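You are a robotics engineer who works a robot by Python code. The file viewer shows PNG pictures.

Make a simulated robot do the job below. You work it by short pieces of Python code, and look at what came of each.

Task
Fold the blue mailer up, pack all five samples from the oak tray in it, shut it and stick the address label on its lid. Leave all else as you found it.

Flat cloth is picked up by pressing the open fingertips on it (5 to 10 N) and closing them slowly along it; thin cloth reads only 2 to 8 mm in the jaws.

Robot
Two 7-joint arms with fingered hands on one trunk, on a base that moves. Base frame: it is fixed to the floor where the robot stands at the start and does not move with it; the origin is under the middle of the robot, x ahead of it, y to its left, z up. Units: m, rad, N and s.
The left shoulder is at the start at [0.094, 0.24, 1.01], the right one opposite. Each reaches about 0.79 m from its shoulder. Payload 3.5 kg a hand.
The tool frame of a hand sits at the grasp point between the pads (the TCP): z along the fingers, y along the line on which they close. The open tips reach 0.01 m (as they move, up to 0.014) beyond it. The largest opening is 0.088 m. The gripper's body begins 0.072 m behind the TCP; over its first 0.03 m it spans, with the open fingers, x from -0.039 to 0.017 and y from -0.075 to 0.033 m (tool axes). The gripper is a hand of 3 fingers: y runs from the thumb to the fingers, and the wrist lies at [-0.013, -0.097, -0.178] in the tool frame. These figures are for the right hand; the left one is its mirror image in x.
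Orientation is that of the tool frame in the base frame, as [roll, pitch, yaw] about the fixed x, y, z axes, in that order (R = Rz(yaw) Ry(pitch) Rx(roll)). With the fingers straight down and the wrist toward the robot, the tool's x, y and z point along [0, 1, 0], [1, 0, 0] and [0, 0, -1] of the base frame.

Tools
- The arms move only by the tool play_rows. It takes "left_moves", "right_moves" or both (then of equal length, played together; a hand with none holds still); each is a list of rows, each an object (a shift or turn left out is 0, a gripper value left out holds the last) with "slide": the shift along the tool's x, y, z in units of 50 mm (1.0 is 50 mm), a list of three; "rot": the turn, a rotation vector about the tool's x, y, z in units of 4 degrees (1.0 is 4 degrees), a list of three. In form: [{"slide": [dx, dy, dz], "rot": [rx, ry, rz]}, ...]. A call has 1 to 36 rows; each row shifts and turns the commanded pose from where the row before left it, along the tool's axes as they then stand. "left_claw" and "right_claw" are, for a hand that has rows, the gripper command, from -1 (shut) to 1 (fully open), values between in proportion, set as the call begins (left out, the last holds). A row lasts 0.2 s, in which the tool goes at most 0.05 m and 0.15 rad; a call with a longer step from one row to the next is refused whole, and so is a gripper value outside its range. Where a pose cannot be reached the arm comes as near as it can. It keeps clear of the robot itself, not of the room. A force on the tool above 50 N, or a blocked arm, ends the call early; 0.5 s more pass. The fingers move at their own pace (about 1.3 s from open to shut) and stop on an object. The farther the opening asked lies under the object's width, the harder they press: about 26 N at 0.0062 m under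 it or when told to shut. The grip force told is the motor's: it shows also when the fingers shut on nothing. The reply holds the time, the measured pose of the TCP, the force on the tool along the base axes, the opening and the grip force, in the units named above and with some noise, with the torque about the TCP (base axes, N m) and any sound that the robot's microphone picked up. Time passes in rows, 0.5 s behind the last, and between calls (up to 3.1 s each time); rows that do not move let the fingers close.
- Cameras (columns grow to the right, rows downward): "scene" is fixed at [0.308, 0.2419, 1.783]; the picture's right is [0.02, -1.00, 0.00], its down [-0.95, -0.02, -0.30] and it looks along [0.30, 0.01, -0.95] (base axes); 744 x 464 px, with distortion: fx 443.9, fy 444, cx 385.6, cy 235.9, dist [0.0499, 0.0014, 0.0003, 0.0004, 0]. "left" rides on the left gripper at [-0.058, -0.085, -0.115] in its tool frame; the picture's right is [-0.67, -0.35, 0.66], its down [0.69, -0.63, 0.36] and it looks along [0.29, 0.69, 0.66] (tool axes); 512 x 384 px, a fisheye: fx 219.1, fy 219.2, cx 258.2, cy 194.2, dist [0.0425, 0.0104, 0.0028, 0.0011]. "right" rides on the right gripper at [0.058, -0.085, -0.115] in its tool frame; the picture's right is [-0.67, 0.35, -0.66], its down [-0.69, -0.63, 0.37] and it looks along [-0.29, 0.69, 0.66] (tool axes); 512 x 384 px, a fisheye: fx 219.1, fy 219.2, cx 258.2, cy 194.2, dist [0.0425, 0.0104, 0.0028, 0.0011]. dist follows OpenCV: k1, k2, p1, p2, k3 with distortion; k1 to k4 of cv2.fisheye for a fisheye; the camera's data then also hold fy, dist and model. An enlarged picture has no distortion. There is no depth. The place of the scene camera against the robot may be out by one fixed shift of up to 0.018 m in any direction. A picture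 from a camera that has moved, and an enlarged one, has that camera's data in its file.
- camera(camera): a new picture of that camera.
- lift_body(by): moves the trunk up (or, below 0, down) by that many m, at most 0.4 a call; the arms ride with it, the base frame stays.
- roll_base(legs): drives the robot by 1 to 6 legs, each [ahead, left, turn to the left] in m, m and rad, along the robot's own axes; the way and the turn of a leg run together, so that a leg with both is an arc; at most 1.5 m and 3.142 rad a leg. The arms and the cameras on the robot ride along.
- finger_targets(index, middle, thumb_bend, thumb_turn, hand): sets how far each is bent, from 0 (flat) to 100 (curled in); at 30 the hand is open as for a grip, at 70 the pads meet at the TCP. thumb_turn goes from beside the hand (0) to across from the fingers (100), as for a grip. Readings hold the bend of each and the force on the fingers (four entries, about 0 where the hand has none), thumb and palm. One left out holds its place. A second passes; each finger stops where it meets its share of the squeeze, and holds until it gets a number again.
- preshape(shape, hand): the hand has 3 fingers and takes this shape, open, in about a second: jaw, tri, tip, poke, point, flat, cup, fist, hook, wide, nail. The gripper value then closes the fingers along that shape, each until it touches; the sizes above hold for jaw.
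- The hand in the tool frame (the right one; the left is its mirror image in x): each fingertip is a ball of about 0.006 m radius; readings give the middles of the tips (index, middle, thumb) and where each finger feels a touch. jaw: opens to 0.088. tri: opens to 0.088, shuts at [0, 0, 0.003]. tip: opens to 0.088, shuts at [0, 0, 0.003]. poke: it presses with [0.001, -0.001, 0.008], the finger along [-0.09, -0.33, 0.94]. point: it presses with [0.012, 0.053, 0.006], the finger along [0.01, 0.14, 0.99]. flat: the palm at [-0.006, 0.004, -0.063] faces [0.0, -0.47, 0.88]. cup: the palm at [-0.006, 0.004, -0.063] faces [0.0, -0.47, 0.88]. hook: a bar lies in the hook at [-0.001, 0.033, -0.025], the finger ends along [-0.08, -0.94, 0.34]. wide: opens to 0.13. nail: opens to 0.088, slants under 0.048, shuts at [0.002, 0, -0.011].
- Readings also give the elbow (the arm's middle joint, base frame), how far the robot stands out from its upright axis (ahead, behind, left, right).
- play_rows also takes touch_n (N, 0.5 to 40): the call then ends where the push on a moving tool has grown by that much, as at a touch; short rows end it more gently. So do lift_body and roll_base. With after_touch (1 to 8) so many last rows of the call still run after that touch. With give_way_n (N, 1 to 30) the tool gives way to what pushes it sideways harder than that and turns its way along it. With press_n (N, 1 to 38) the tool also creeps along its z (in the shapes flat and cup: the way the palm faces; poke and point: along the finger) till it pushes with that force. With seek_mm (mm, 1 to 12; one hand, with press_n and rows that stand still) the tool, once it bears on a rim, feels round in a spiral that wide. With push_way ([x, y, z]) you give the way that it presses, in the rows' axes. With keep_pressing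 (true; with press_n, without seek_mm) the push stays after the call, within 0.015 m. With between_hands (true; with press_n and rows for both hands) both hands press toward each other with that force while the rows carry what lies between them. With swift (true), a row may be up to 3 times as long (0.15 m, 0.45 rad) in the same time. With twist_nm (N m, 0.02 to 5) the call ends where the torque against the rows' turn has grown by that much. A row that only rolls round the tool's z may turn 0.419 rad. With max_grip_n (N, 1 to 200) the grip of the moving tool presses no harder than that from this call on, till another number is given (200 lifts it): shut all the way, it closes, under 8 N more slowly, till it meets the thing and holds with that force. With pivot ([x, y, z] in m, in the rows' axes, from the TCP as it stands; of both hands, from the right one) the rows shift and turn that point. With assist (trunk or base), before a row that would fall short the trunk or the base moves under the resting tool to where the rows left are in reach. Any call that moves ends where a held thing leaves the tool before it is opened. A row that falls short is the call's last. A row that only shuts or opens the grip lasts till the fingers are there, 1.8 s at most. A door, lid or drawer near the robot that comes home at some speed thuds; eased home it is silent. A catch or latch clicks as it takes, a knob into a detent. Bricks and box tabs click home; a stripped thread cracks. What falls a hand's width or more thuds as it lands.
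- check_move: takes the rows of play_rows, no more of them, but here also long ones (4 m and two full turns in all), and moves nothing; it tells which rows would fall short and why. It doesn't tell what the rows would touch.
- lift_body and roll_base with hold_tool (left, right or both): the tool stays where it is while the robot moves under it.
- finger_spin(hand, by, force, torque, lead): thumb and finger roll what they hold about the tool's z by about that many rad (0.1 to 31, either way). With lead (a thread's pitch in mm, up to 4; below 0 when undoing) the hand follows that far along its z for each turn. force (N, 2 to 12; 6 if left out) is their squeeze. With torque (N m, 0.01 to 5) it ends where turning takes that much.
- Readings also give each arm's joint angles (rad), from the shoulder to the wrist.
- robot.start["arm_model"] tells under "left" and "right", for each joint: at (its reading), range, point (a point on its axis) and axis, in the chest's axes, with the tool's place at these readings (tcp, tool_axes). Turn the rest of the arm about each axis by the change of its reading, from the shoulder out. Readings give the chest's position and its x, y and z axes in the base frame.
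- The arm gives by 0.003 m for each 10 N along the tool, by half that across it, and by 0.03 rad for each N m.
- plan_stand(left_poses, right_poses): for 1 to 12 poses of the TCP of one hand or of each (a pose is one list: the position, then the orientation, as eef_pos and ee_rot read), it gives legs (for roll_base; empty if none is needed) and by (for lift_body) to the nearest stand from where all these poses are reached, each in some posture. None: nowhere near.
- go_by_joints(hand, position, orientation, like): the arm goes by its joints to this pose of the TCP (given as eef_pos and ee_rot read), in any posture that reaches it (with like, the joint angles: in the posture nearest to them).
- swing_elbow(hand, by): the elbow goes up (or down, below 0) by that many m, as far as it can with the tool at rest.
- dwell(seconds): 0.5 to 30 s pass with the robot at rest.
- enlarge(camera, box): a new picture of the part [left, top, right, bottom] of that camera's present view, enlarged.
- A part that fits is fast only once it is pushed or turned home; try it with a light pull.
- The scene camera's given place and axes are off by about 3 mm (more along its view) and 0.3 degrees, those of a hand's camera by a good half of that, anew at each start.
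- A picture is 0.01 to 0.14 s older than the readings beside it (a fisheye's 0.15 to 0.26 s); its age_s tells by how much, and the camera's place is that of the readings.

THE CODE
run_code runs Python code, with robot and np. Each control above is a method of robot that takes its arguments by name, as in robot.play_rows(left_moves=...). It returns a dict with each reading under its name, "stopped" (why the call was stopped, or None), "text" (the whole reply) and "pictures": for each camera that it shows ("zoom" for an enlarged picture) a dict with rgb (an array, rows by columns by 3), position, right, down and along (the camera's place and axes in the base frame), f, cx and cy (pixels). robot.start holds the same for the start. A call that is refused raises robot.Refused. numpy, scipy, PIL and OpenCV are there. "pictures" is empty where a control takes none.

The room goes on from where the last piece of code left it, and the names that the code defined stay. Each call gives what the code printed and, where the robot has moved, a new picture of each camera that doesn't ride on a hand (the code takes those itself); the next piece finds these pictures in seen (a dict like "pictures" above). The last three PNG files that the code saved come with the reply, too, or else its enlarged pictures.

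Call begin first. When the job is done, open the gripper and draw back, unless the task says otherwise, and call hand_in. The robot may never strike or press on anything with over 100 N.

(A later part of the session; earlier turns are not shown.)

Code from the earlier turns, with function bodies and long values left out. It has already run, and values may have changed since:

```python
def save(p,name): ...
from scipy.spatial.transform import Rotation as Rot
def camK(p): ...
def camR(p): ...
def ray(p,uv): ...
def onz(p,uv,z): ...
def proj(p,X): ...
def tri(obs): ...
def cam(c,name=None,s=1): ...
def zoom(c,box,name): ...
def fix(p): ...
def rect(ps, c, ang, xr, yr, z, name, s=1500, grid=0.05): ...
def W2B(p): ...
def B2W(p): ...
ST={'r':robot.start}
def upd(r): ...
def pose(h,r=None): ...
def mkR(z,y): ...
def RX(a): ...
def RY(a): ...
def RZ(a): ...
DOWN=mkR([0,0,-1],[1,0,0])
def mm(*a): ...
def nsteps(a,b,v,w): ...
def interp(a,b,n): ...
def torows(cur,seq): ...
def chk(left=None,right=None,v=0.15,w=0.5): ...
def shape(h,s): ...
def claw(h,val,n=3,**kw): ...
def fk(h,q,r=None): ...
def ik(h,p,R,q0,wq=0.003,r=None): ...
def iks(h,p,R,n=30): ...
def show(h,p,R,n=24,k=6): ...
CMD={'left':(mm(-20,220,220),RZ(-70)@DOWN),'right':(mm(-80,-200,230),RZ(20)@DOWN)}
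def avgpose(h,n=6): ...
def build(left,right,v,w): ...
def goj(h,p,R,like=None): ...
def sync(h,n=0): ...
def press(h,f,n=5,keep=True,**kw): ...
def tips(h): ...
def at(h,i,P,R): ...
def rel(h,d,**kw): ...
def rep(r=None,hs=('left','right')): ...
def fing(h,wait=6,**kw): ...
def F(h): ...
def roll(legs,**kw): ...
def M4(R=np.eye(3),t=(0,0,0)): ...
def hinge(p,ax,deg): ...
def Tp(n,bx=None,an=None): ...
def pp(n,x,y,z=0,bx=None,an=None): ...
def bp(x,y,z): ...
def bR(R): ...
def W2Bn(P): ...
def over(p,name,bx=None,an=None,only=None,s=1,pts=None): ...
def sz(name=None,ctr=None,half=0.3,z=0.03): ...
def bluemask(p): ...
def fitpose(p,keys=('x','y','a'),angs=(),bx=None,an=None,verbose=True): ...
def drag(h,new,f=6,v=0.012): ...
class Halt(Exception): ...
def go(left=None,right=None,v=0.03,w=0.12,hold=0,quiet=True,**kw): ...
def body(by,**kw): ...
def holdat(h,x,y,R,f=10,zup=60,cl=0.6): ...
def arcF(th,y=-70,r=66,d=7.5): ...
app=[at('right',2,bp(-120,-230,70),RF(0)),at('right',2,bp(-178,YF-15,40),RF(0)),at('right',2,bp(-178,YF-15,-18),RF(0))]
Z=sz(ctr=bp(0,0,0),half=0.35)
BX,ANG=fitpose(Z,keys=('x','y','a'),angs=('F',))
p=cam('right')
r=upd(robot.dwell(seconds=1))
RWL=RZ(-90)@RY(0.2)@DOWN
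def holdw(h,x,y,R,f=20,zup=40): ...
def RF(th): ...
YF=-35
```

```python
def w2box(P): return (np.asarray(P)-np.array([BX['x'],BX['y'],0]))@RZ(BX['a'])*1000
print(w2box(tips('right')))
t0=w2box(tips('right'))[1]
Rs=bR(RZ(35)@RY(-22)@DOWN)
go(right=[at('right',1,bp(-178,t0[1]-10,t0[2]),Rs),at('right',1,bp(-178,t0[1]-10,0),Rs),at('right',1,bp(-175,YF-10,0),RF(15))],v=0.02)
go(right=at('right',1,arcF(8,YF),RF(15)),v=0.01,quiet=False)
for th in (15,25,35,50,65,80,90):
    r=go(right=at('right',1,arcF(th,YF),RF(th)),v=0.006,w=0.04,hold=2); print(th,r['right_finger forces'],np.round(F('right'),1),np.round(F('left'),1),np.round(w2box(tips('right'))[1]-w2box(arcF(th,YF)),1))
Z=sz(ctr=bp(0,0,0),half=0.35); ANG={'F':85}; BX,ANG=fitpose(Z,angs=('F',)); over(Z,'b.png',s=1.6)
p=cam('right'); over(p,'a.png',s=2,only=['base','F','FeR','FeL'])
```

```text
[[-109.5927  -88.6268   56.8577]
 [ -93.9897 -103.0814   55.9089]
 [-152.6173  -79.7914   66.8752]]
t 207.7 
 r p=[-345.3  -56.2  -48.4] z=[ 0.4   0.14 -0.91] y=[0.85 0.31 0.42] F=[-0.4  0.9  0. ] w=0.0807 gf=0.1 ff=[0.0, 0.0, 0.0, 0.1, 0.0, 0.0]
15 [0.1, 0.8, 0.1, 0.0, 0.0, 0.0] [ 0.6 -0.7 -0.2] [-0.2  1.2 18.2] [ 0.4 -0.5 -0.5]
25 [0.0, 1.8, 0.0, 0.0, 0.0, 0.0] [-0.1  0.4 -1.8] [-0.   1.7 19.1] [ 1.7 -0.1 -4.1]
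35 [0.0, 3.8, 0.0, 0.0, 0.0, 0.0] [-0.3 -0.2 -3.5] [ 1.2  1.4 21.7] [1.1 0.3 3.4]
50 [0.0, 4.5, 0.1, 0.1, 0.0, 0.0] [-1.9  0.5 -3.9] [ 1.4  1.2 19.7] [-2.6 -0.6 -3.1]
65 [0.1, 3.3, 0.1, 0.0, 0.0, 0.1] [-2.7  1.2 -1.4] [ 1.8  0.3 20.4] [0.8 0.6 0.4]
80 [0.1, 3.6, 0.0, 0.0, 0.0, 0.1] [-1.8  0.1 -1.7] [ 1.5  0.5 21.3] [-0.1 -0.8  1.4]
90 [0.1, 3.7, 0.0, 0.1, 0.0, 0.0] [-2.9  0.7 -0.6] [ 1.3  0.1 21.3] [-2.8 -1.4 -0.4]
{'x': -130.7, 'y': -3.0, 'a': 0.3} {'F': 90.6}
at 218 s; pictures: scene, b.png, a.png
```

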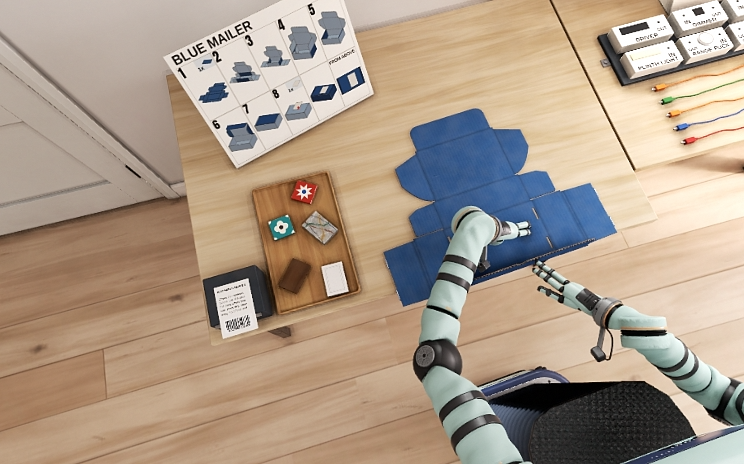

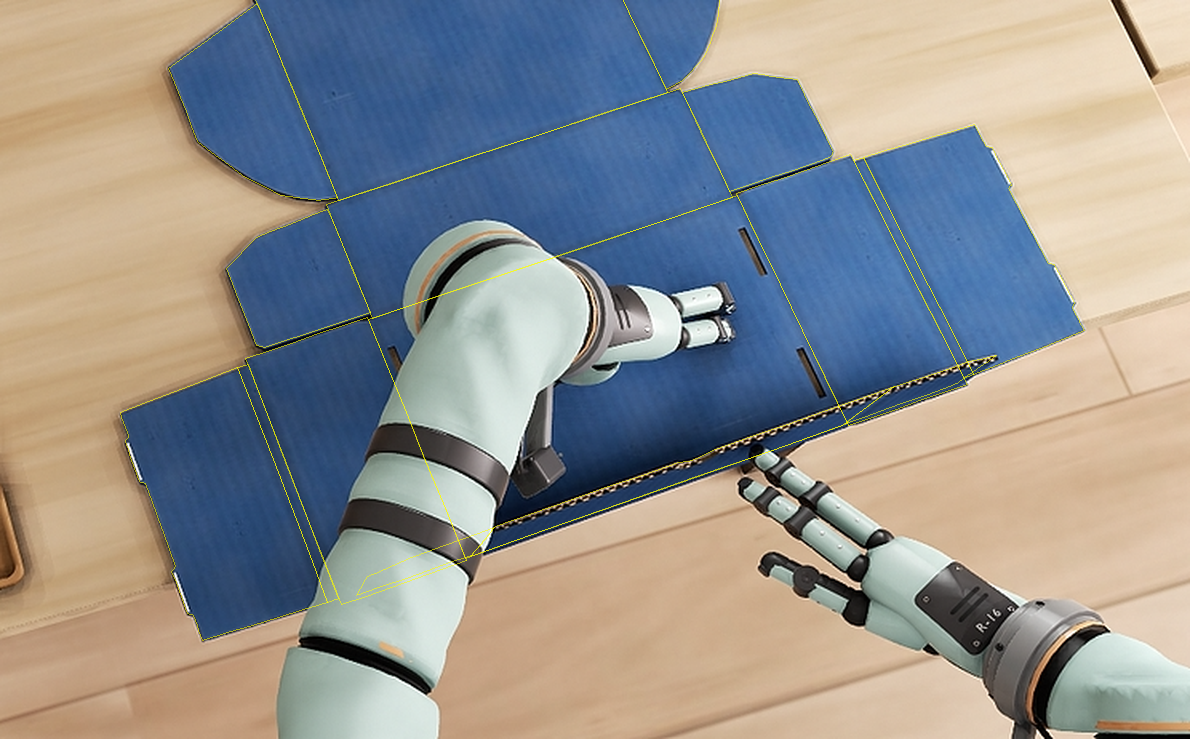

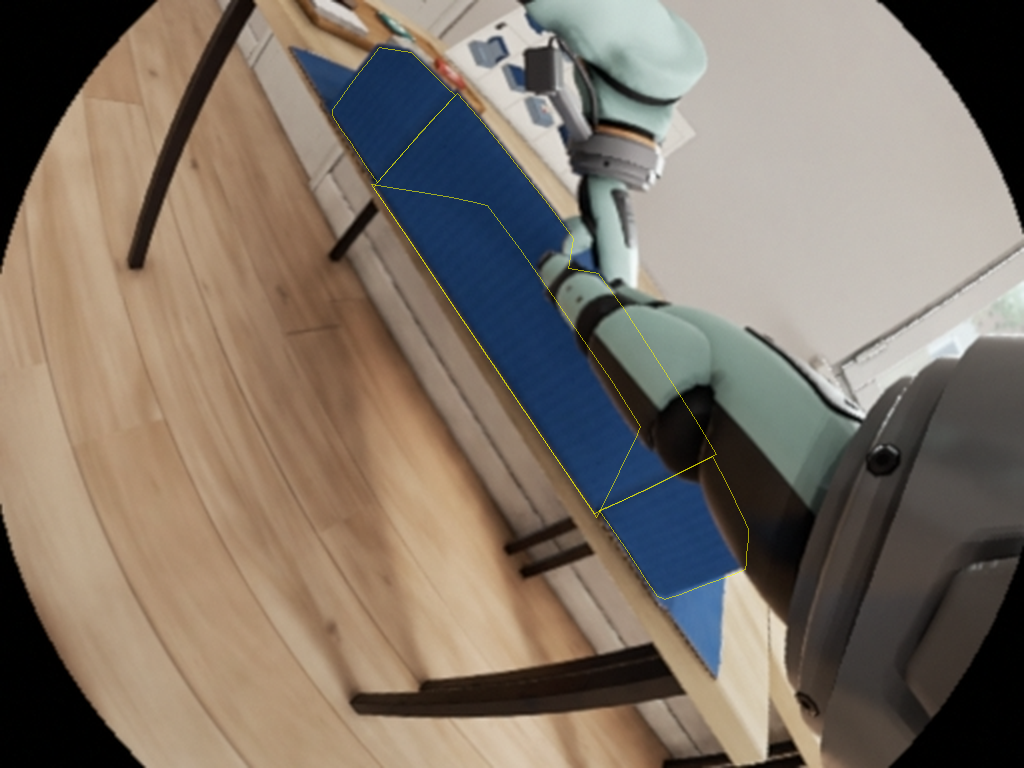

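```python
for th in (84,78,72,66,60,54,48,42):
    r=go(right=at('right',1,arcF(th,YF),RF(th)),v=0.006,w=0.04,hold=1); print(th,r['right_finger forces'][:2])
    if r['right_finger forces'][1]<0.2: break
go(right=at('right',1,arcF(th,YF,d=25),RF(th)),v=0.006)
Z=sz(ctr=bp(0,0,0),half=0.25); ANG={'F':th}; _,ANG=fitpose(Z,keys=(),angs=('F',)); over(Z,'b.png',s=1.6)
upd(robot.dwell(seconds=15))
Z=sz(ctr=bp(0,0,0),half=0.25); _,ANG=fitpose(Z,keys=(),angs=('F',))
p=cam('right'); over(p,'a.png',s=2,only=['base','F','FeR','FeL'])
```

```text
84 [0.0, 2.6]
78 [0.0, 1.6]
72 [0.1, 1.2]
66 [0.1, 1.5]
60 [0.1, 0.0]
{'x': -130.7, 'y': -3.0, 'a': 0.3} {'F': 60.4}
{'x': -130.7, 'y': -3.0, 'a': 0.3} {'F': 60.2}
at 240 s; pictures: scene, b.png, a.png
```

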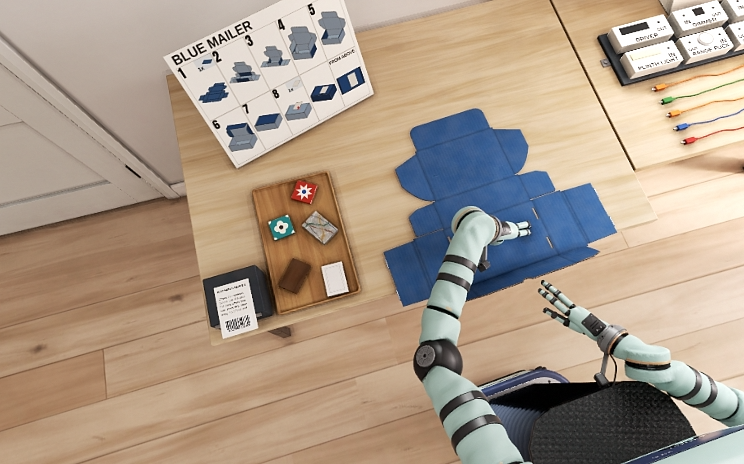

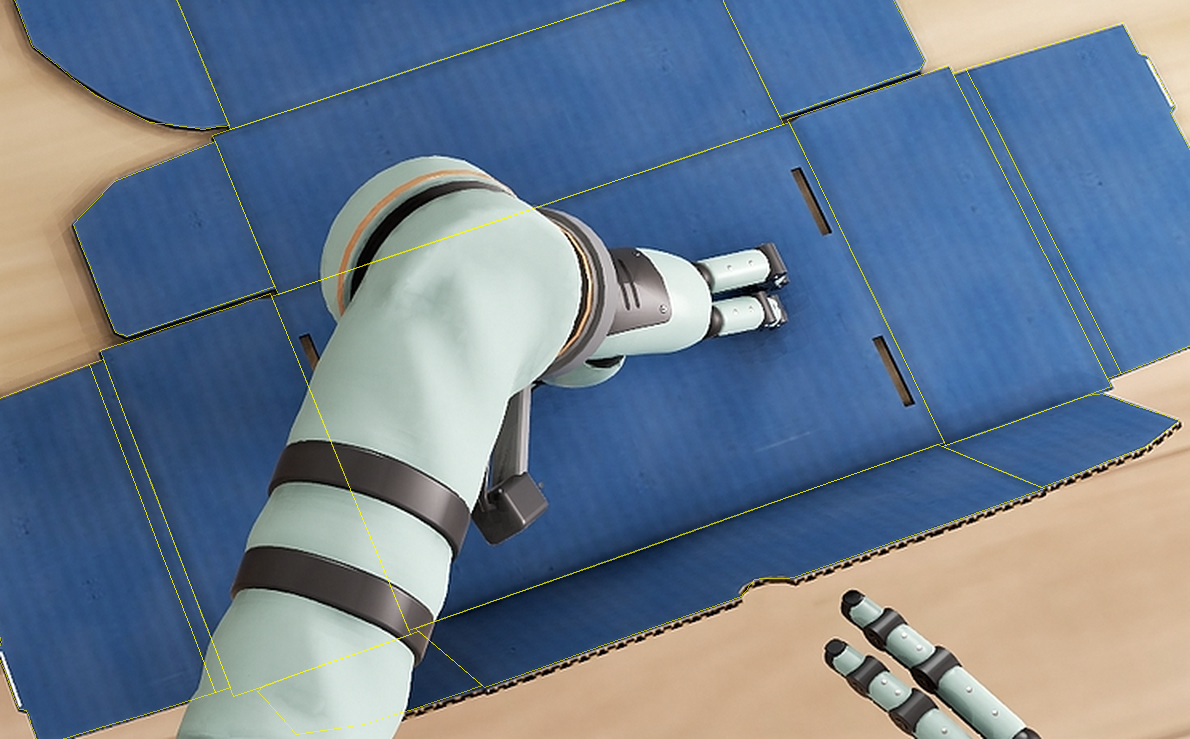

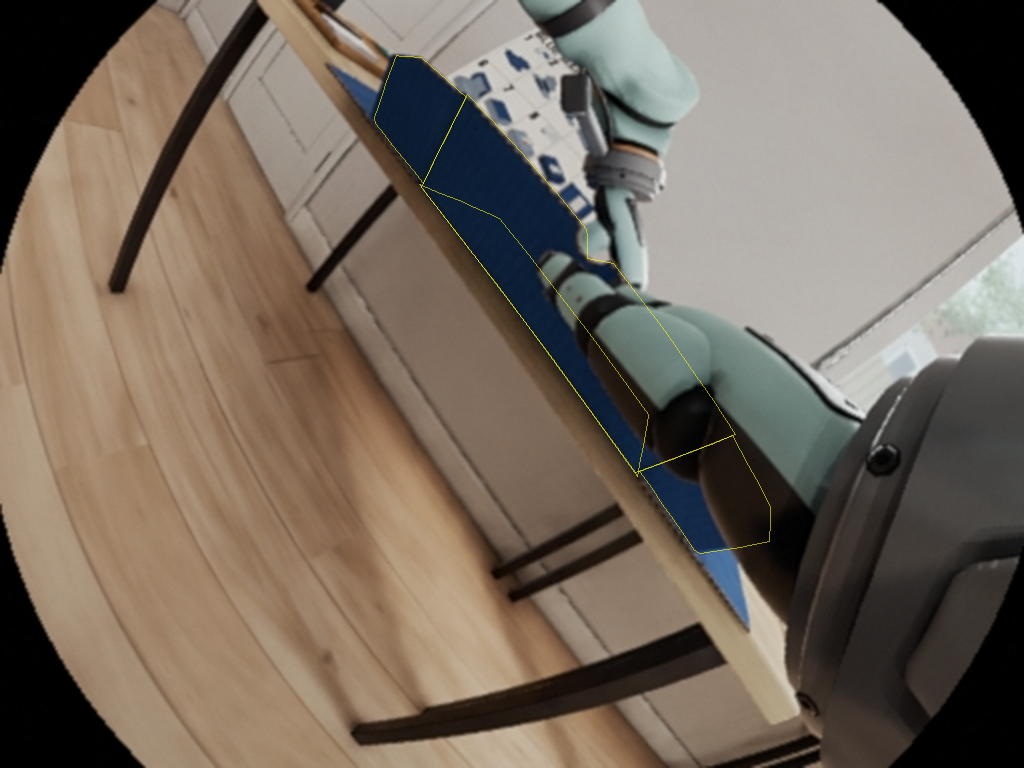

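```python
def foldF(top,start):
    go(right=[at('right',1,arcF(t,YF),RF(t)) for t in np.linspace(start,top-12,6)],v=0.006,w=0.04)
    for th in (top-6,top):
        r=go(right=at('right',1,arcF(th,YF),RF(th)),v=0.004,w=0.04,hold=2); print(th,r['right_finger forces'],np.round(F('right'),1),np.round(F('left'),1))
    Z=sz(ctr=bp(0,0,0),half=0.25); p=cam('right'); ANG['F']=top; over(p,'a.png',s=2,only=['base','F','FeR','FeL']); over(Z,'c.png',s=1.6)
    go(right=[at('right',1,arcF(t,YF),RF(t)) for t in np.linspace(top-5,top-48,6)],v=0.006,w=0.04)
foldF(118,58)
Z=sz(ctr=bp(0,0,0),half=0.25); ANG['F']=86; over(Z,'b.png',s=1.6)
```

```text
112 [0.1, 2.7, 0.0, 0.0, 0.0, 0.0] [-2.3  0.4  0.7] [ 0.7  1.7 19.2]
118 [0.1, 7.1, 0.0, 0.1, 0.0, 0.1] [ 1.4 -0.5  7.3] [ 1.9  2.1 19.1]
   SYNC right [-320.3  -59.4   20.8] off [-1.8 -1.5 10.1] 3.7 deg
Traceback (most recent call last):
  File "code41", line 8, in <module>
    foldF(118,58)
    ~~~~~^^^^^^^^
  File "code41", line 7, in foldF
    go(right=[at('right',1,arcF(t,YF),RF(t)) for t in np.linspace(top-5,top-48,6)],v=0.006,w=0.04)
    ~~^^^^^^^^^^^^^^^^^^^^^^^^^^^^^^^^^^^^^^^^^^^^^^^^^^^^^^^^^^^^^^^^^^^^^^^^^^^^^^^^^^^^^^^^^^^^
  File "code26", line 20, in go
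    if bad or (short and e>0.004) or (r['stopped'] and 'touch_n' not in kw): raise Halt(r['stopped'] or 'short')
                                                                             ^^^^^^^^^^^^^^^^^^^^^^^^^^^^^^^^^^^
Halt: short
at 248 s; pictures: scene, a.png, c.png
```

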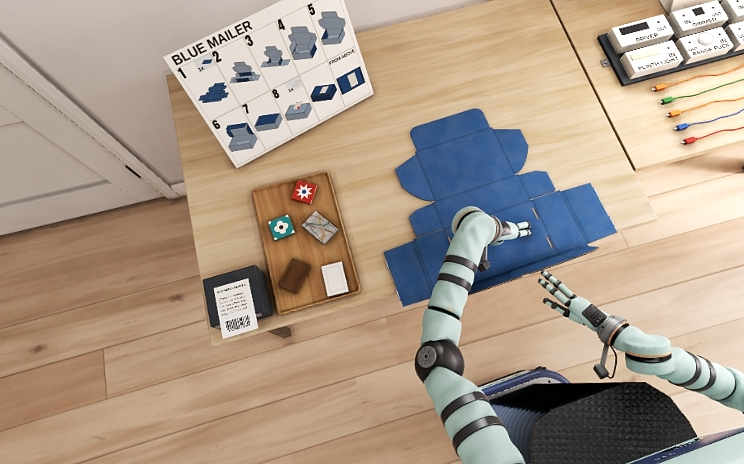

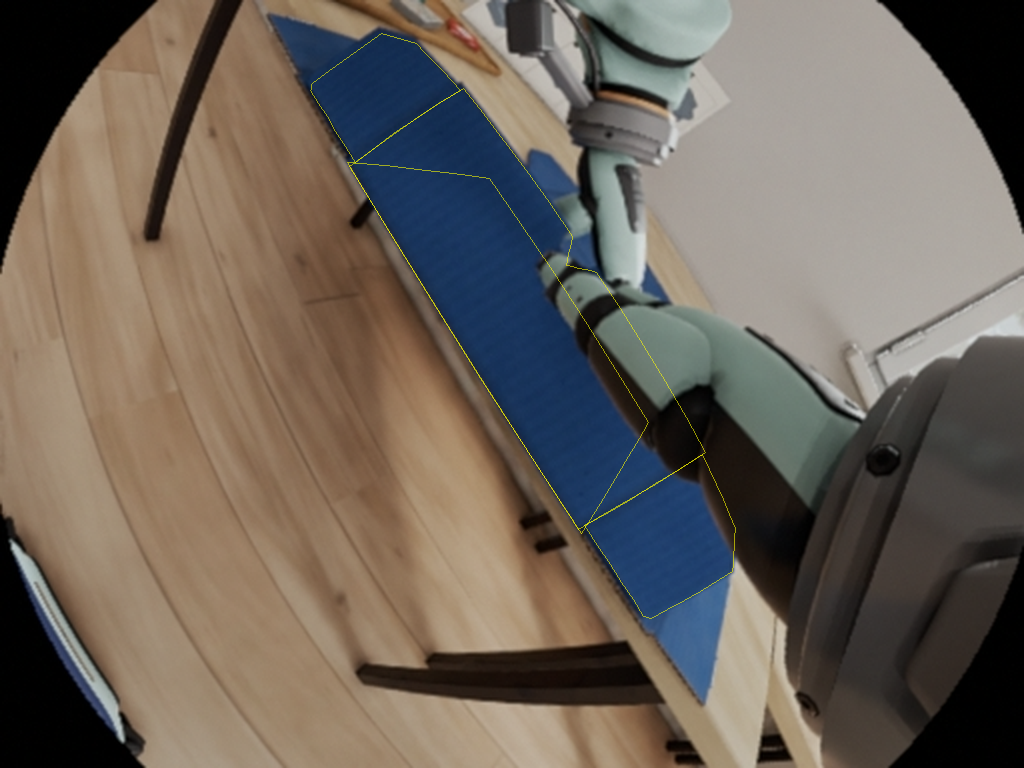

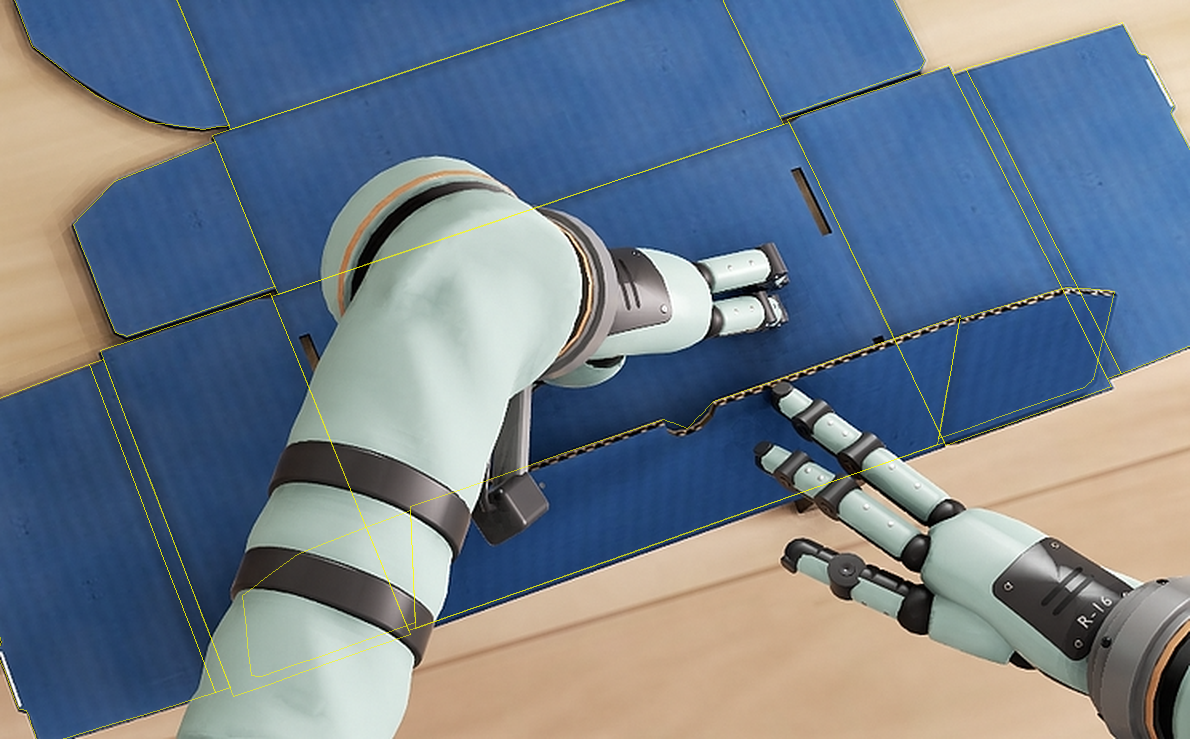

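```python
rep(); print(ST['r']['right_joint angles'],ST['r']['right_fingertips'])
upd(robot.dwell(seconds=1)); rep()
Z=sz(ctr=bp(0,0,0),half=0.25); ANG['F']=78; over(Z,'b.png',s=1.6)
p=cam('right');  _,ANG=fitpose(p,keys=(),angs=('F',)); over(p,'a.png',s=2,only=['base','F','FeR','FeL'])
```

```text
t 248.3 
 l p=[-131.    -1.7   -5.2] z=[ 0.   -0.02 -1.  ] y=[ 0.01 -1.    0.02] F=[ 2.6  1.9 20.6] w=0.1298 gf=0.1 ff=[0.0, 12.3, 0.1, 0.0, 6.5, 0.1]
 r p=[-320.3  -59.4   20.8] z=[ 0.34  0.11 -0.93] y=[0.87 0.32 0.36] F=[-6.4 -3.  17.8] w=0.0807 gf=0.0 ff=[0.0, 19.7, 0.0, 0.1, 0.1, 0.1]
  left_touch: [-, [0.0093, 0.0749, -0.0063], [-0.0008, -0.0708, -0.0081]]
  right_touch: [-, [-0.0111, 0.0963, -0.018], -]
[0.143, 0.412, -0.756, 2.356, 0.058, -1.346, 0.984] [[0.0101, 0.0807, -0.0205], [-0.0081, 0.0911, -0.0182], [0.0346, 0.0479, -0.0393]]
t 249.3 
 l p=[-131.3   -4.1   -4.2] z=[ 0.   -0.02 -1.  ] y=[ 0.01 -1.    0.02] F=[ 2.8  1.  19. ] w=0.1295 gf=0.1 ff=[0.0, 12.1, 0.1, 0.0, 6.7, 0.0]
 r p=[-320.   -57.9   23.1] z=[ 0.35  0.12 -0.93] y=[0.87 0.32 0.36] F=[-7.9 -3.3 20.6] w=0.0807 gf=0.0 ff=[0.0, 21.0, 0.0, 0.0, 0.0, 0.0]
  left_touch: [-, [0.0087, 0.0747, -0.0058], [-0.001, -0.071, -0.009]]
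  right_touch: [-, [-0.0111, 0.0964, -0.0158], -]
{'x': -130.7, 'y': -3.0, 'a': 0.3} {'F': 66.6}
at 249 s; pictures: scene, b.png, a.png
```

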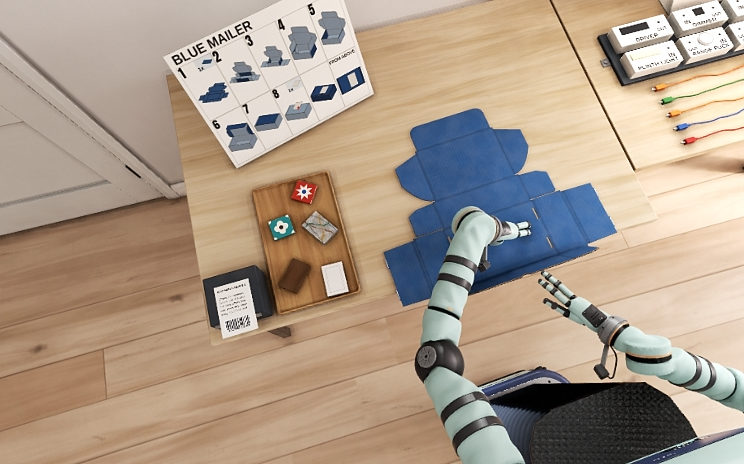

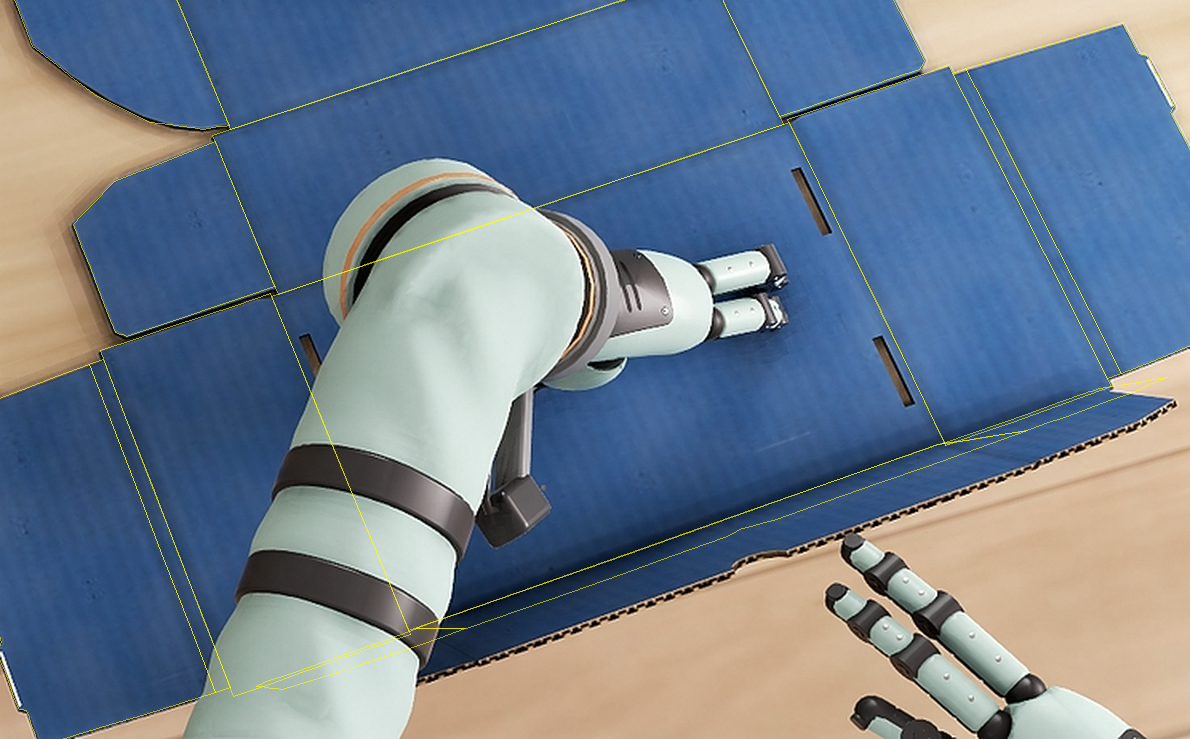

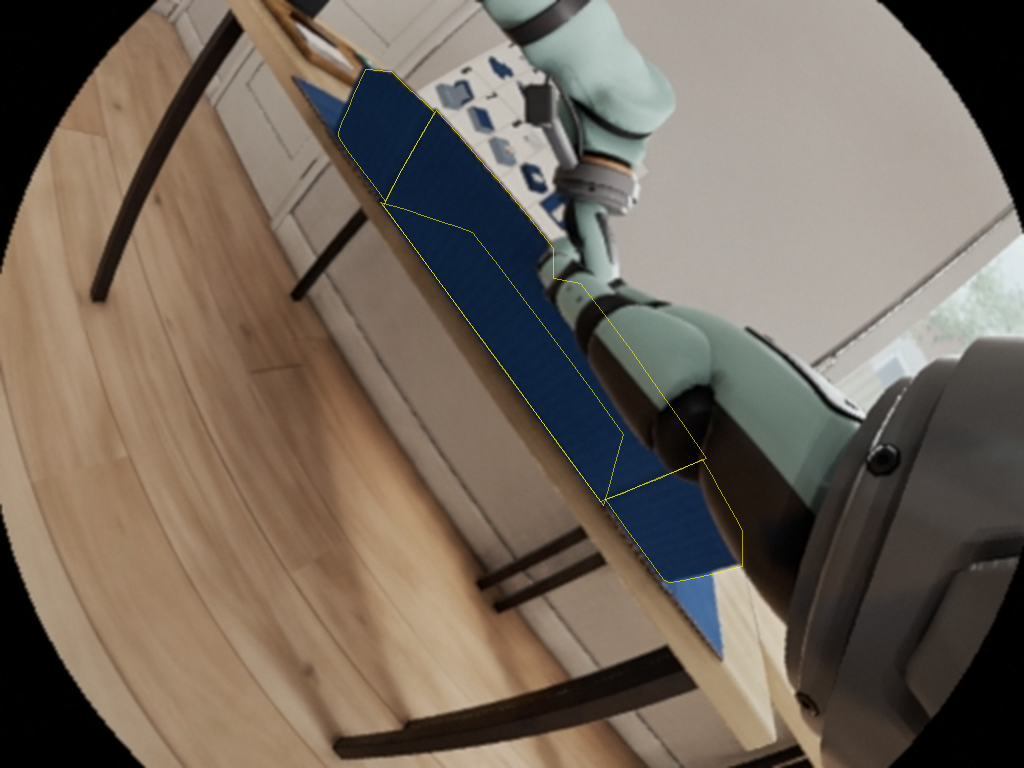

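```python
r=upd(robot.play_rows(right_moves=torows(CMD['right'],interp(CMD['right'],(CMD['right'][0]+mm(2,0,24),CMD['right'][1]),4)))); sync('right'); rep()
go(right=(CMD['right'][0]+mm(-30,0,0),None),quiet=False)
p=cam('right');  _,ANG=fitpose(p,keys=(),angs=('F',)); over(p,'a.png',s=2,only=['base','F','FeR','FeL'])
Z=sz(ctr=bp(0,0,0),half=0.25); over(Z,'b.png',s=1.6)
```

```text
t 250.6 
 l p=[-129.8   -1.7   -5.4] z=[ 0.   -0.02 -1.  ] y=[ 0.01 -1.    0.02] F=[ 3.8  1.3 19.6] w=0.1295 gf=0.1 ff=[0.0, 12.6, 0.0, 0.0, 6.0, 0.0]
 r p=[-316.8  -57.8   40.6] z=[ 0.31  0.11 -0.94] y=[0.88 0.33 0.33] F=[-4.  -0.6  8.8] w=0.0807 gf=0.1 ff=[0.0, 10.5, 0.0, 0.0, 0.0, 0.1]
  left_touch: [-, [0.0093, 0.0748, -0.0062], [-0.0012, -0.0708, -0.0086]]
  right_touch: [-, [-0.011, 0.0832, -0.0027], -]
t 251.6 
 r p=[-346.2  -56.2   36.6] z=[ 0.29  0.1  -0.95] y=[0.89 0.33 0.3 ] F=[0.8 0.2 0.8] w=0.0807 gf=0.0 ff=[0.1, 0.0, 0.0, 0.0, 0.0, 0.0]
{'x': -130.7, 'y': -3.0, 'a': 0.3} {'F': 65.2}
at 252 s; pictures: scene, a.png, b.png
```

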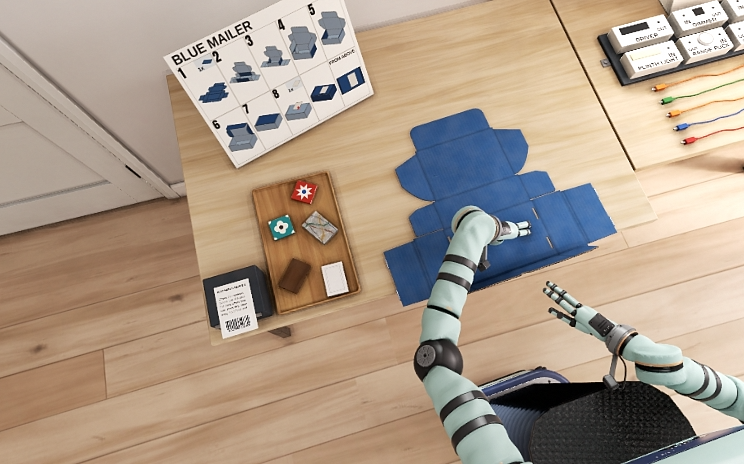

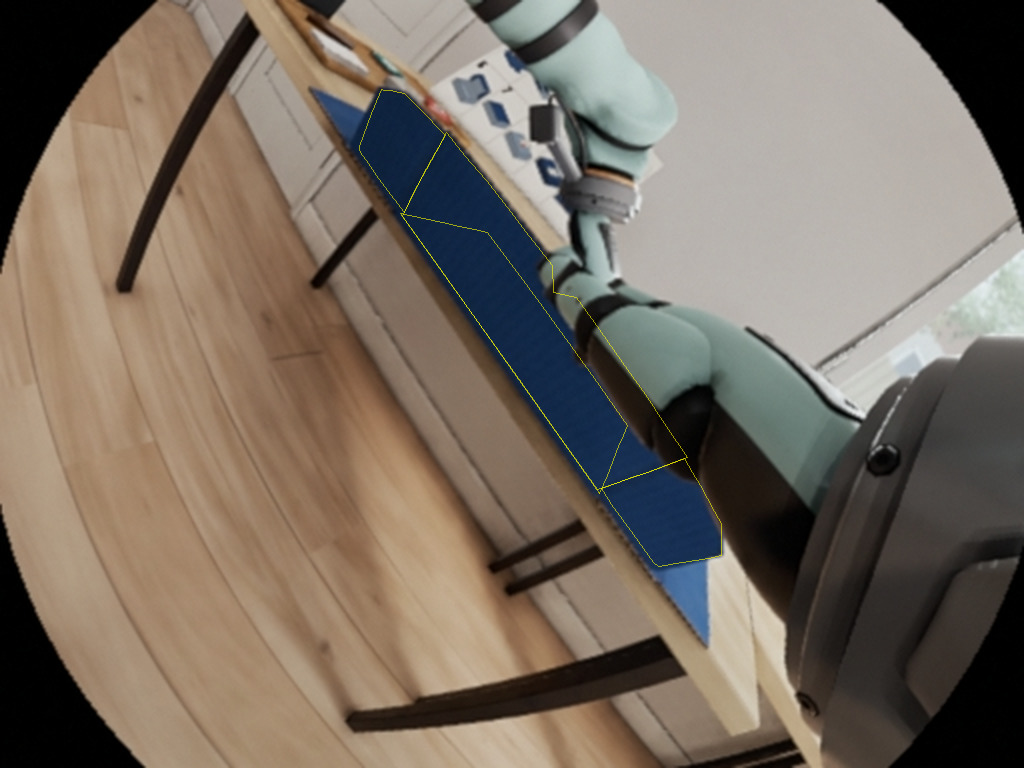

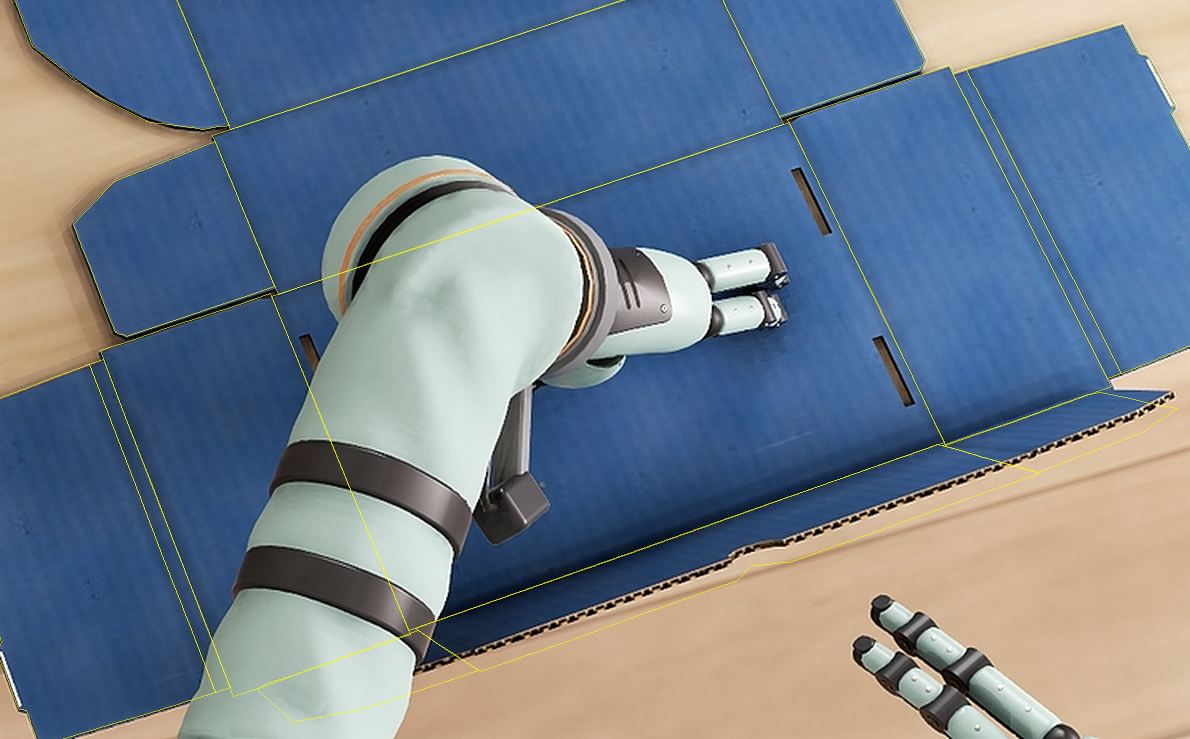

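```python
r=shape('right','fist'); r=upd(robot.dwell(seconds=1.5)); print(r['right_fingertips'],r['right_bend'])
go(left=(CMD['left'][0]+mm(0,0,15),None))
holdw('left',45,0,RWL,zup=10)
KN=np.array([-0.009,0.026,-0.019])
def atk(h,P,R,k=None):
    k=KN.copy() if k is None else np.array(k,float)
    if h=='left': k[0]*=-1
    return (np.array(P,float)-R@k,R)
def RK(th): return bR(RZ(15)@RY(np.interp(th,[70,150],[-35,-20]))@DOWN)
YF=-30
def touch(h):
    l=[l for l in ST['r']['text'].split('\n') if l.startswith(h+'_touch')]; return l[0][len(h)+8:] if l else ''
go(right=[atk('right',arcF(70,YF,r=62,d=45),RK(70)),atk('right',arcF(70,YF,r=62,d=12),RK(70))],v=0.015)
for th in (75,82,90,100,110,120):
    r=go(right=atk('right',arcF(th,YF,r=62,d=10),RK(th)),v=0.005,w=0.04,hold=1); print(th,r['right_finger forces'],np.round(F('right'),1),touch('right'))
    if np.linalg.norm(F('right'))>9: break
Z=sz(ctr=bp(0,0,0),half=0.25); ANG['F']=th; over(Z,'b.png',s=1.6)
p=cam('right'); over(p,'a.png',s=2,only=['base','F','FeR','FeL'])
```

```text
[[0.0038, -0.005, -0.048], [-0.0073, -0.0061, -0.0472], [0.0166, 0.015, -0.0161]] [100.0, 100.0, 86.0, 84.0]
   SYNC left [-130.7   -1.     0.4] off [-0.5  1.2 -8.7] 0.9 deg
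Traceback (most recent call last):
  File "code44", line 3, in <module>
    go(left=(CMD['left'][0]+mm(0,0,15),None))
    ~~^^^^^^^^^^^^^^^^^^^^^^^^^^^^^^^^^^^^^^^
  File "code26", line 20, in go
    if bad or (short and e>0.004) or (r['stopped'] and 'touch_n' not in kw): raise Halt(r['stopped'] or 'short')
                                                                             ^^^^^^^^^^^^^^^^^^^^^^^^^^^^^^^^^^^
Halt: short
at 255 s; pictures: scene
```

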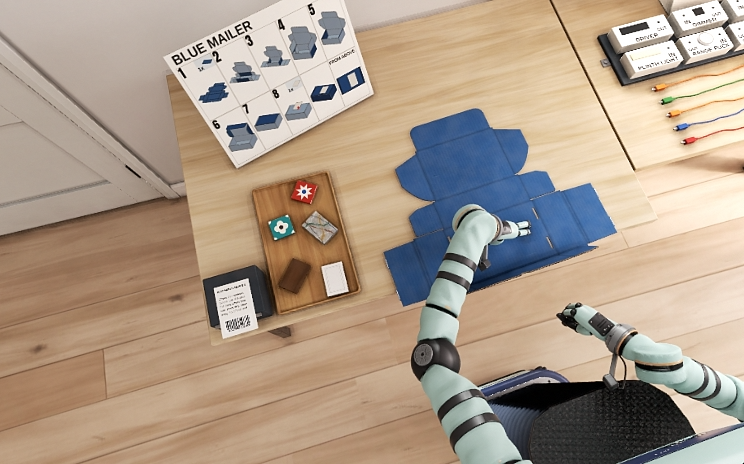

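```python
def release(h,up=15,d=None):
    d=mm(0,0,up+10) if d is None else d
    for i in range(2):
        r=upd(robot.play_rows(**{h+'_moves':torows(CMD[h],interp(CMD[h],(CMD[h][0]+d,CMD[h][1]),3))+[{'slide':[0,0,0]}]})); sync(h)
        if not r['stopped']: break
    return r
go(left=(CMD['left'][0]+mm(0,0,10),None))
holdw('left',45,0,RWL,zup=10)
KN=np.array([-0.009,0.026,-0.019])
def atk(h,P,R,k=None):
    k=KN.copy() if k is None else np.array(k,float)
    if h=='left': k[0]*=-1
    return (np.array(P,float)-R@k,R)
def RK(th): return bR(RZ(15)@RY(np.interp(th,[70,150],[-35,-20]))@DOWN)
YF=-30
def touch(h):
    l=[l for l in ST['r']['text'].split('\n') if l.startswith(h+'_touch')]; return l[0][len(h)+8:] if l else ''
go(right=[atk('right',arcF(70,YF,r=62,d=45),RK(70)),atk('right',arcF(70,YF,r=62,d=12),RK(70))],v=0.015)
for th in (75,82,90,100,110,120):
    r=go(right=atk('right',arcF(th,YF,r=62,d=10),RK(th)),v=0.005,w=0.04,hold=1); print(th,r['right_finger forces'],np.round(F('right'),1),touch('right'))
    if np.linalg.norm(F('right'))>9: break
Z=sz(ctr=bp(0,0,0),half=0.25); ANG['F']=th; over(Z,'b.png',s=1.6)
p=cam('right'); over(p,'a.png',s=2,only=['base','F','FeR','FeL'])
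```

```text
t 258.3 STOP: stopped in row 4 (left hand): the force on the tool changed by as much as was asked; the commanded pose now li
 l p=[-85.4  -4.3  -2.6] z=[-0.  0. -1.] y=[ 0.01 -1.   -0.  ] F=[ 0.1 -0.1  0.7] w=0.1302 gf=0.0 ff=[0.0, 0.6, 0.1, 0.1, 0.0, 0.0]
  left_touch: [-, [0.0092, 0.0733, -0.0056], -]
   SYNC left [-85.4  -4.3  -2.6] off [ 0.3 -1.6 11.4] 0.2 deg
t 259.8 
 l p=[-83.2  -2.9  -4.9] z=[ 0.   -0.02 -1.  ] y=[ 0.01 -1.    0.02] F=[ 0.8  4.4 20.5] w=0.1300 gf=0.0 ff=[0.3, 14.3, 0.0, 0.0, 5.7, 0.0]
  left_touch: [-, [0.008, 0.0761, -0.0079], [-0.0012, -0.0713, -0.0085]]
75 [0.0, 0.1, 0.1, 0.1, 0.1, 0.0] [ 0.3 -1.2  0. ] 
   SYNC right [-239.7  -26.5   23.5] off [-0.   1.3 -8. ] 1.8 deg
Traceback (most recent call last):
  File "code45", line 21, in <module>
    r=go(right=atk('right',arcF(th,YF,r=62,d=10),RK(th)),v=0.005,w=0.04,hold=1); print(th,r['right_finger forces'],np.round(F('right'),1),touch('right'))
  File "code26", line 20, in go
    if bad or (short and e>0.004) or (r['stopped'] and 'touch_n' not in kw): raise Halt(r['stopped'] or 'short')
                                                                             ^^^^^^^^^^^^^^^^^^^^^^^^^^^^^^^^^^^
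Halt: short
at 264 s; pictures: scene
```

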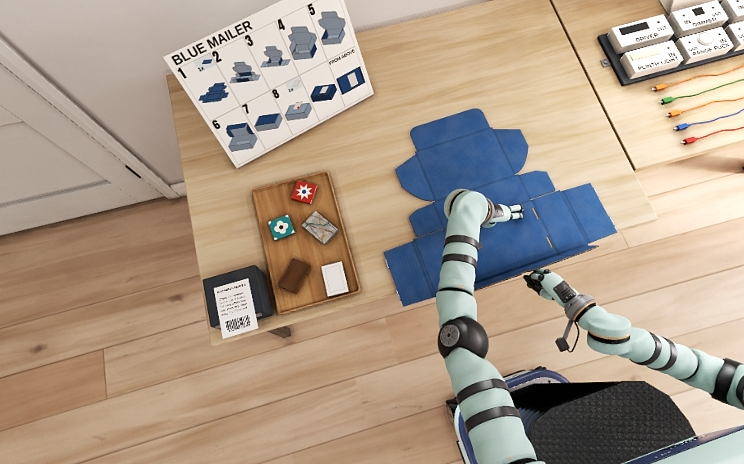

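```python
def poserr(h,T):
    p,R=pose(h); return np.linalg.norm(p-T[0]),np.degrees(np.linalg.norm(Rot.from_matrix(R.T@T[1]).as_rotvec()))
def go(left=None,right=None,v=0.03,w=0.12,hold=0,quiet=True,soft=False,_again=True,**kw):
    rows,end=build(left,right,v,w)
    for h in rows: rows[h]+=[{'slide':[0,0,0]}]*hold
    n=len(next(iter(rows.values()))); short=False; snd=[]
    for i in range(0,n,36):
        r=upd(robot.play_rows(**{h+'_moves':rows[h][i:i+36] for h in rows},**kw))
        short='out of reach' in r['text']
        s_=[l for l in r['text'].split('\n') if 'sound' in l or 'heard' in l or 'click' in l or 'thud' in l or 'crack' in l]
        if s_: print('   SOUND',s_)
        if r['stopped'] or short: break
    if not quiet or (r['stopped'] and 'touch_n' not in kw) or short: rep(r,tuple(rows))
    bad=False; redo={}
    for h in rows:
        e,a=poserr(h,end[h]); free=np.linalg.norm(F(h))<2.2 and max(r[h+'_finger forces'])<0.4
        if r['stopped'] or short or 'press_n' in kw or 'give_way_n' in kw:
            sync(h)
            if short and e>0.005: bad=True
        elif free and (e>0.0045 or a>1.5) and _again and e<0.03:
            sync(h); redo[h]=end[h]
        else:
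            CMD[h]=end[h]
            if e>0.012 or a>5: print('   OFF',h,np.round((pose(h)[0]-end[h][0])*1000,1),'%.1f deg'%a,np.round(F(h),1)); bad=True
    if (bad or (r['stopped'] and 'touch_n' not in kw)) and not soft: raise Halt(r['stopped'] or 'short/off')
    if redo: return go(**redo,v=min(v,0.005),w=min(w,0.03),_again=False,soft=soft)
    return r
for th in (82,90,100,110,120):
    r=go(right=atk('right',arcF(th,YF,r=62,d=10),RK(th)),v=0.005,w=0.04,hold=1); print(th,r['right_finger forces'],np.round(F('right'),1),touch('right'))
    if np.linalg.norm(F('right'))>9: break
Z=sz(ctr=bp(0,0,0),half=0.25); ANG['F']=th; over(Z,'b.png',s=1.6)
p=cam('right'); over(p,'a.png',s=2,only=['base','F','FeR','FeL'])
```

```text
82 [0.1, 0.0, 0.0, 0.1, 0.0, 0.0] [0.1 0.1 0.4] 
90 [0.0, 0.2, 0.1, 0.1, 0.0, 0.1] [ 0.1 -0.4  0.3] 
100 [0.0, 0.9, 0.0, 0.0, 0.1, 0.0] [-1.1 -0.8  0.3] [-, [-0.0112, 0.0249, -0.023], -]
110 [0.1, 1.7, 0.0, 0.0, 0.0, 0.0] [-1.8  0.4  0. ] [-, [-0.0105, 0.024, -0.0224], -]
120 [0.0, 1.9, 0.0, 0.0, 0.6, 0.0] [-2.8 -0.1  1. ] [-, [-0.0109, 0.0225, -0.0213], [0.014, 0.0194, -0.0096]]
at 269 s; pictures: scene, b.png, a.png
```

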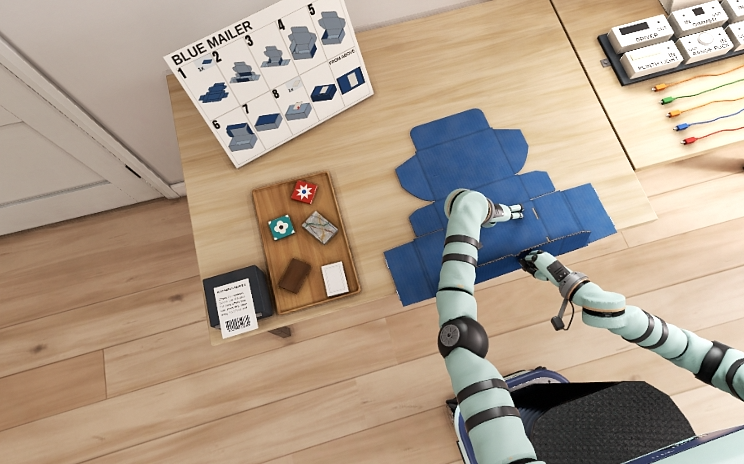

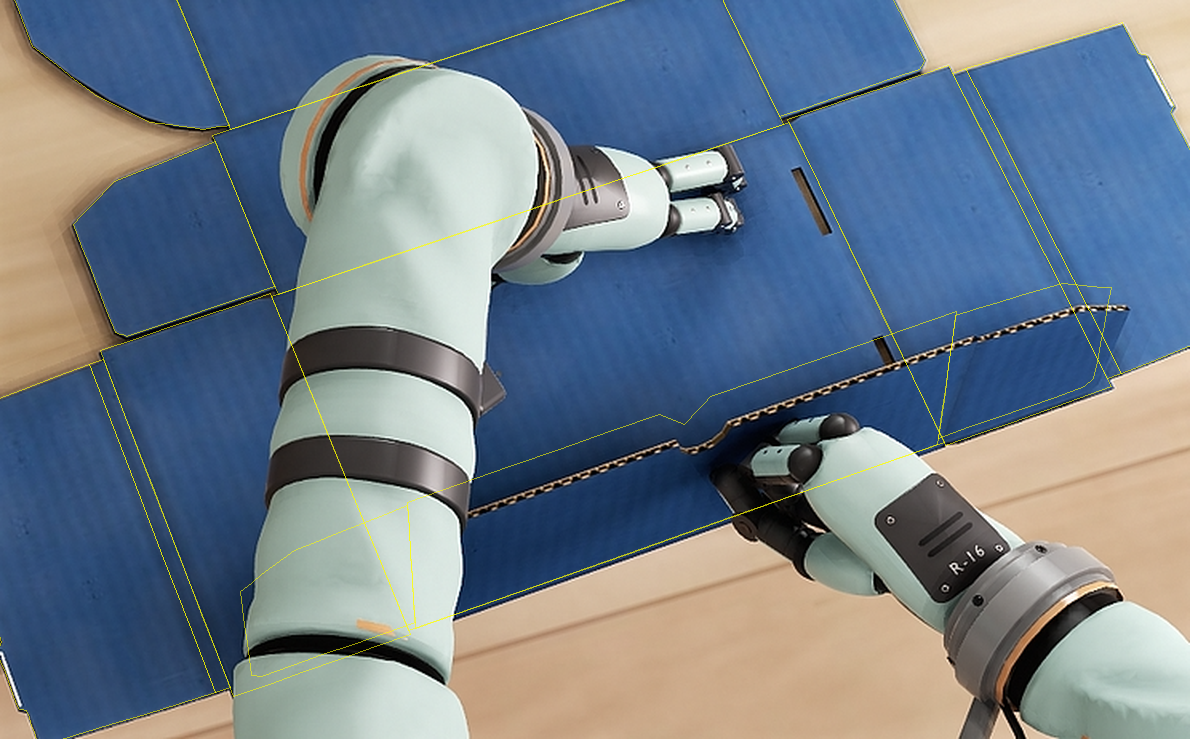

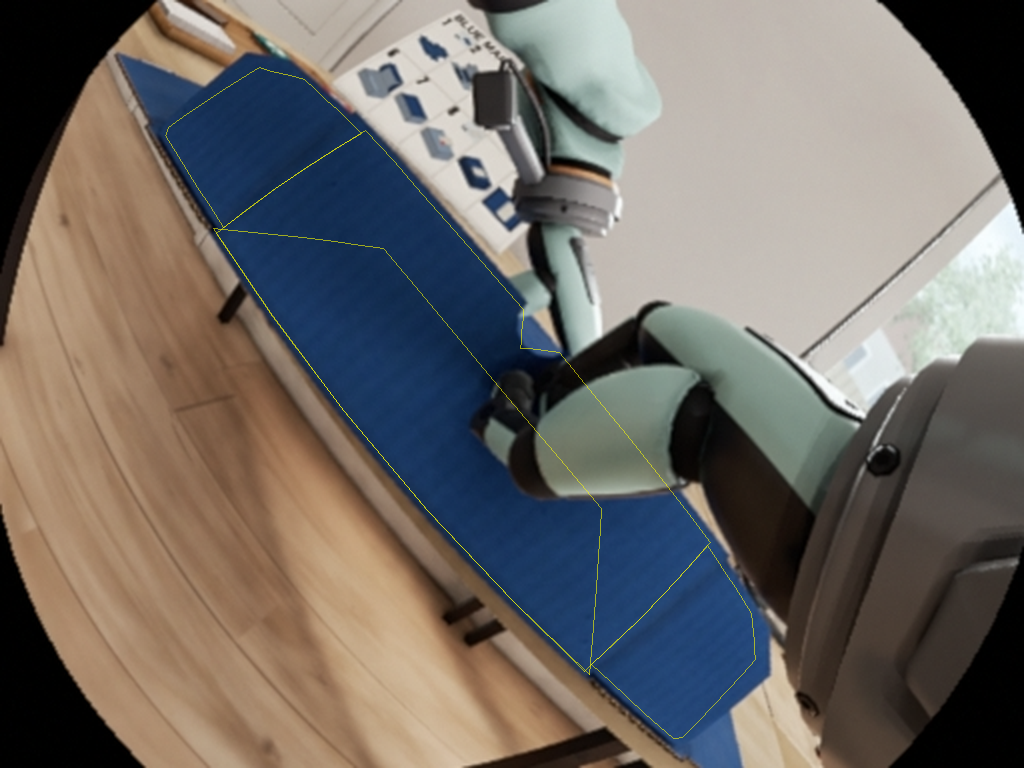

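```python
from scipy.ndimage import map_coordinates
def edgeang(p,n,seg,rng_,key=None,zoff=-0.0):
    "angle of hinge key (default n) at which the corrugated edge seg of panel n lies on the picture's striped line"
    key=key or n; g=np.asarray(p['rgb']).astype(float)[...,0]; sc=[]; As=np.arange(rng_[0],rng_[1],0.5)
    for a in As:
        an=dict(ANG);an[key]=a; P=np.linspace(pp(n,*seg[0],zoff,an=an),pp(n,*seg[1],zoff,an=an),8); u=proj(p,W2Bn(P))
        N=max(10,int(np.linalg.norm(u[-1]-u[0]))); t=np.linspace(0,7,N); uu=np.c_[np.interp(t,range(8),u[:,0]),np.interp(t,range(8),u[:,1])]
        vv=map_coordinates(g,[uu[:,1],uu[:,0]],order=1); sc.append(np.mean(np.clip(np.abs(vv[2:]-vv[:-2]),0,25)))
    sc=np.convolve(sc,[1,2,3,2,1],'same')/9; i=int(np.argmax(sc)); return float(As[i]),round(float(sc[i]/np.median(sc)),1)
def measF(lo=40,hi=170):
    Z=sz(ctr=bp(-40,-20,40),half=0.2); a=edgeang(Z,'F',[(-155,-115),(-155,60)],(lo,hi)); ANG['F']=a[0]; return a,Z
print(measF()[0])
KN=np.array([-0.009,0.017,-0.027])
go(right=[atk('right',arcF(t,YF,r=62,d=10),RK(t)) for t in (105,90,75,65)],v=0.006,w=0.04)
a,Z=measF(); print('rest',a); over(Z,'b.png',s=1.6)
go(right=atk('right',arcF(70,YF,r=62,d=40),RK(70)),v=0.015)
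fing('right',thumb_bend=30,thumb_turn=0)
```

```text
(109.0, 6.4)
rest (82.0, 9.6)
right [100.0, 100.0, 34.0, 2.0] [[0.0038, -0.005, -0.048], [-0.0075, -0.0062, -0.0474], [0.091, -0.0245, -0.0678]]
at 277 s; pictures: scene, b.png
```

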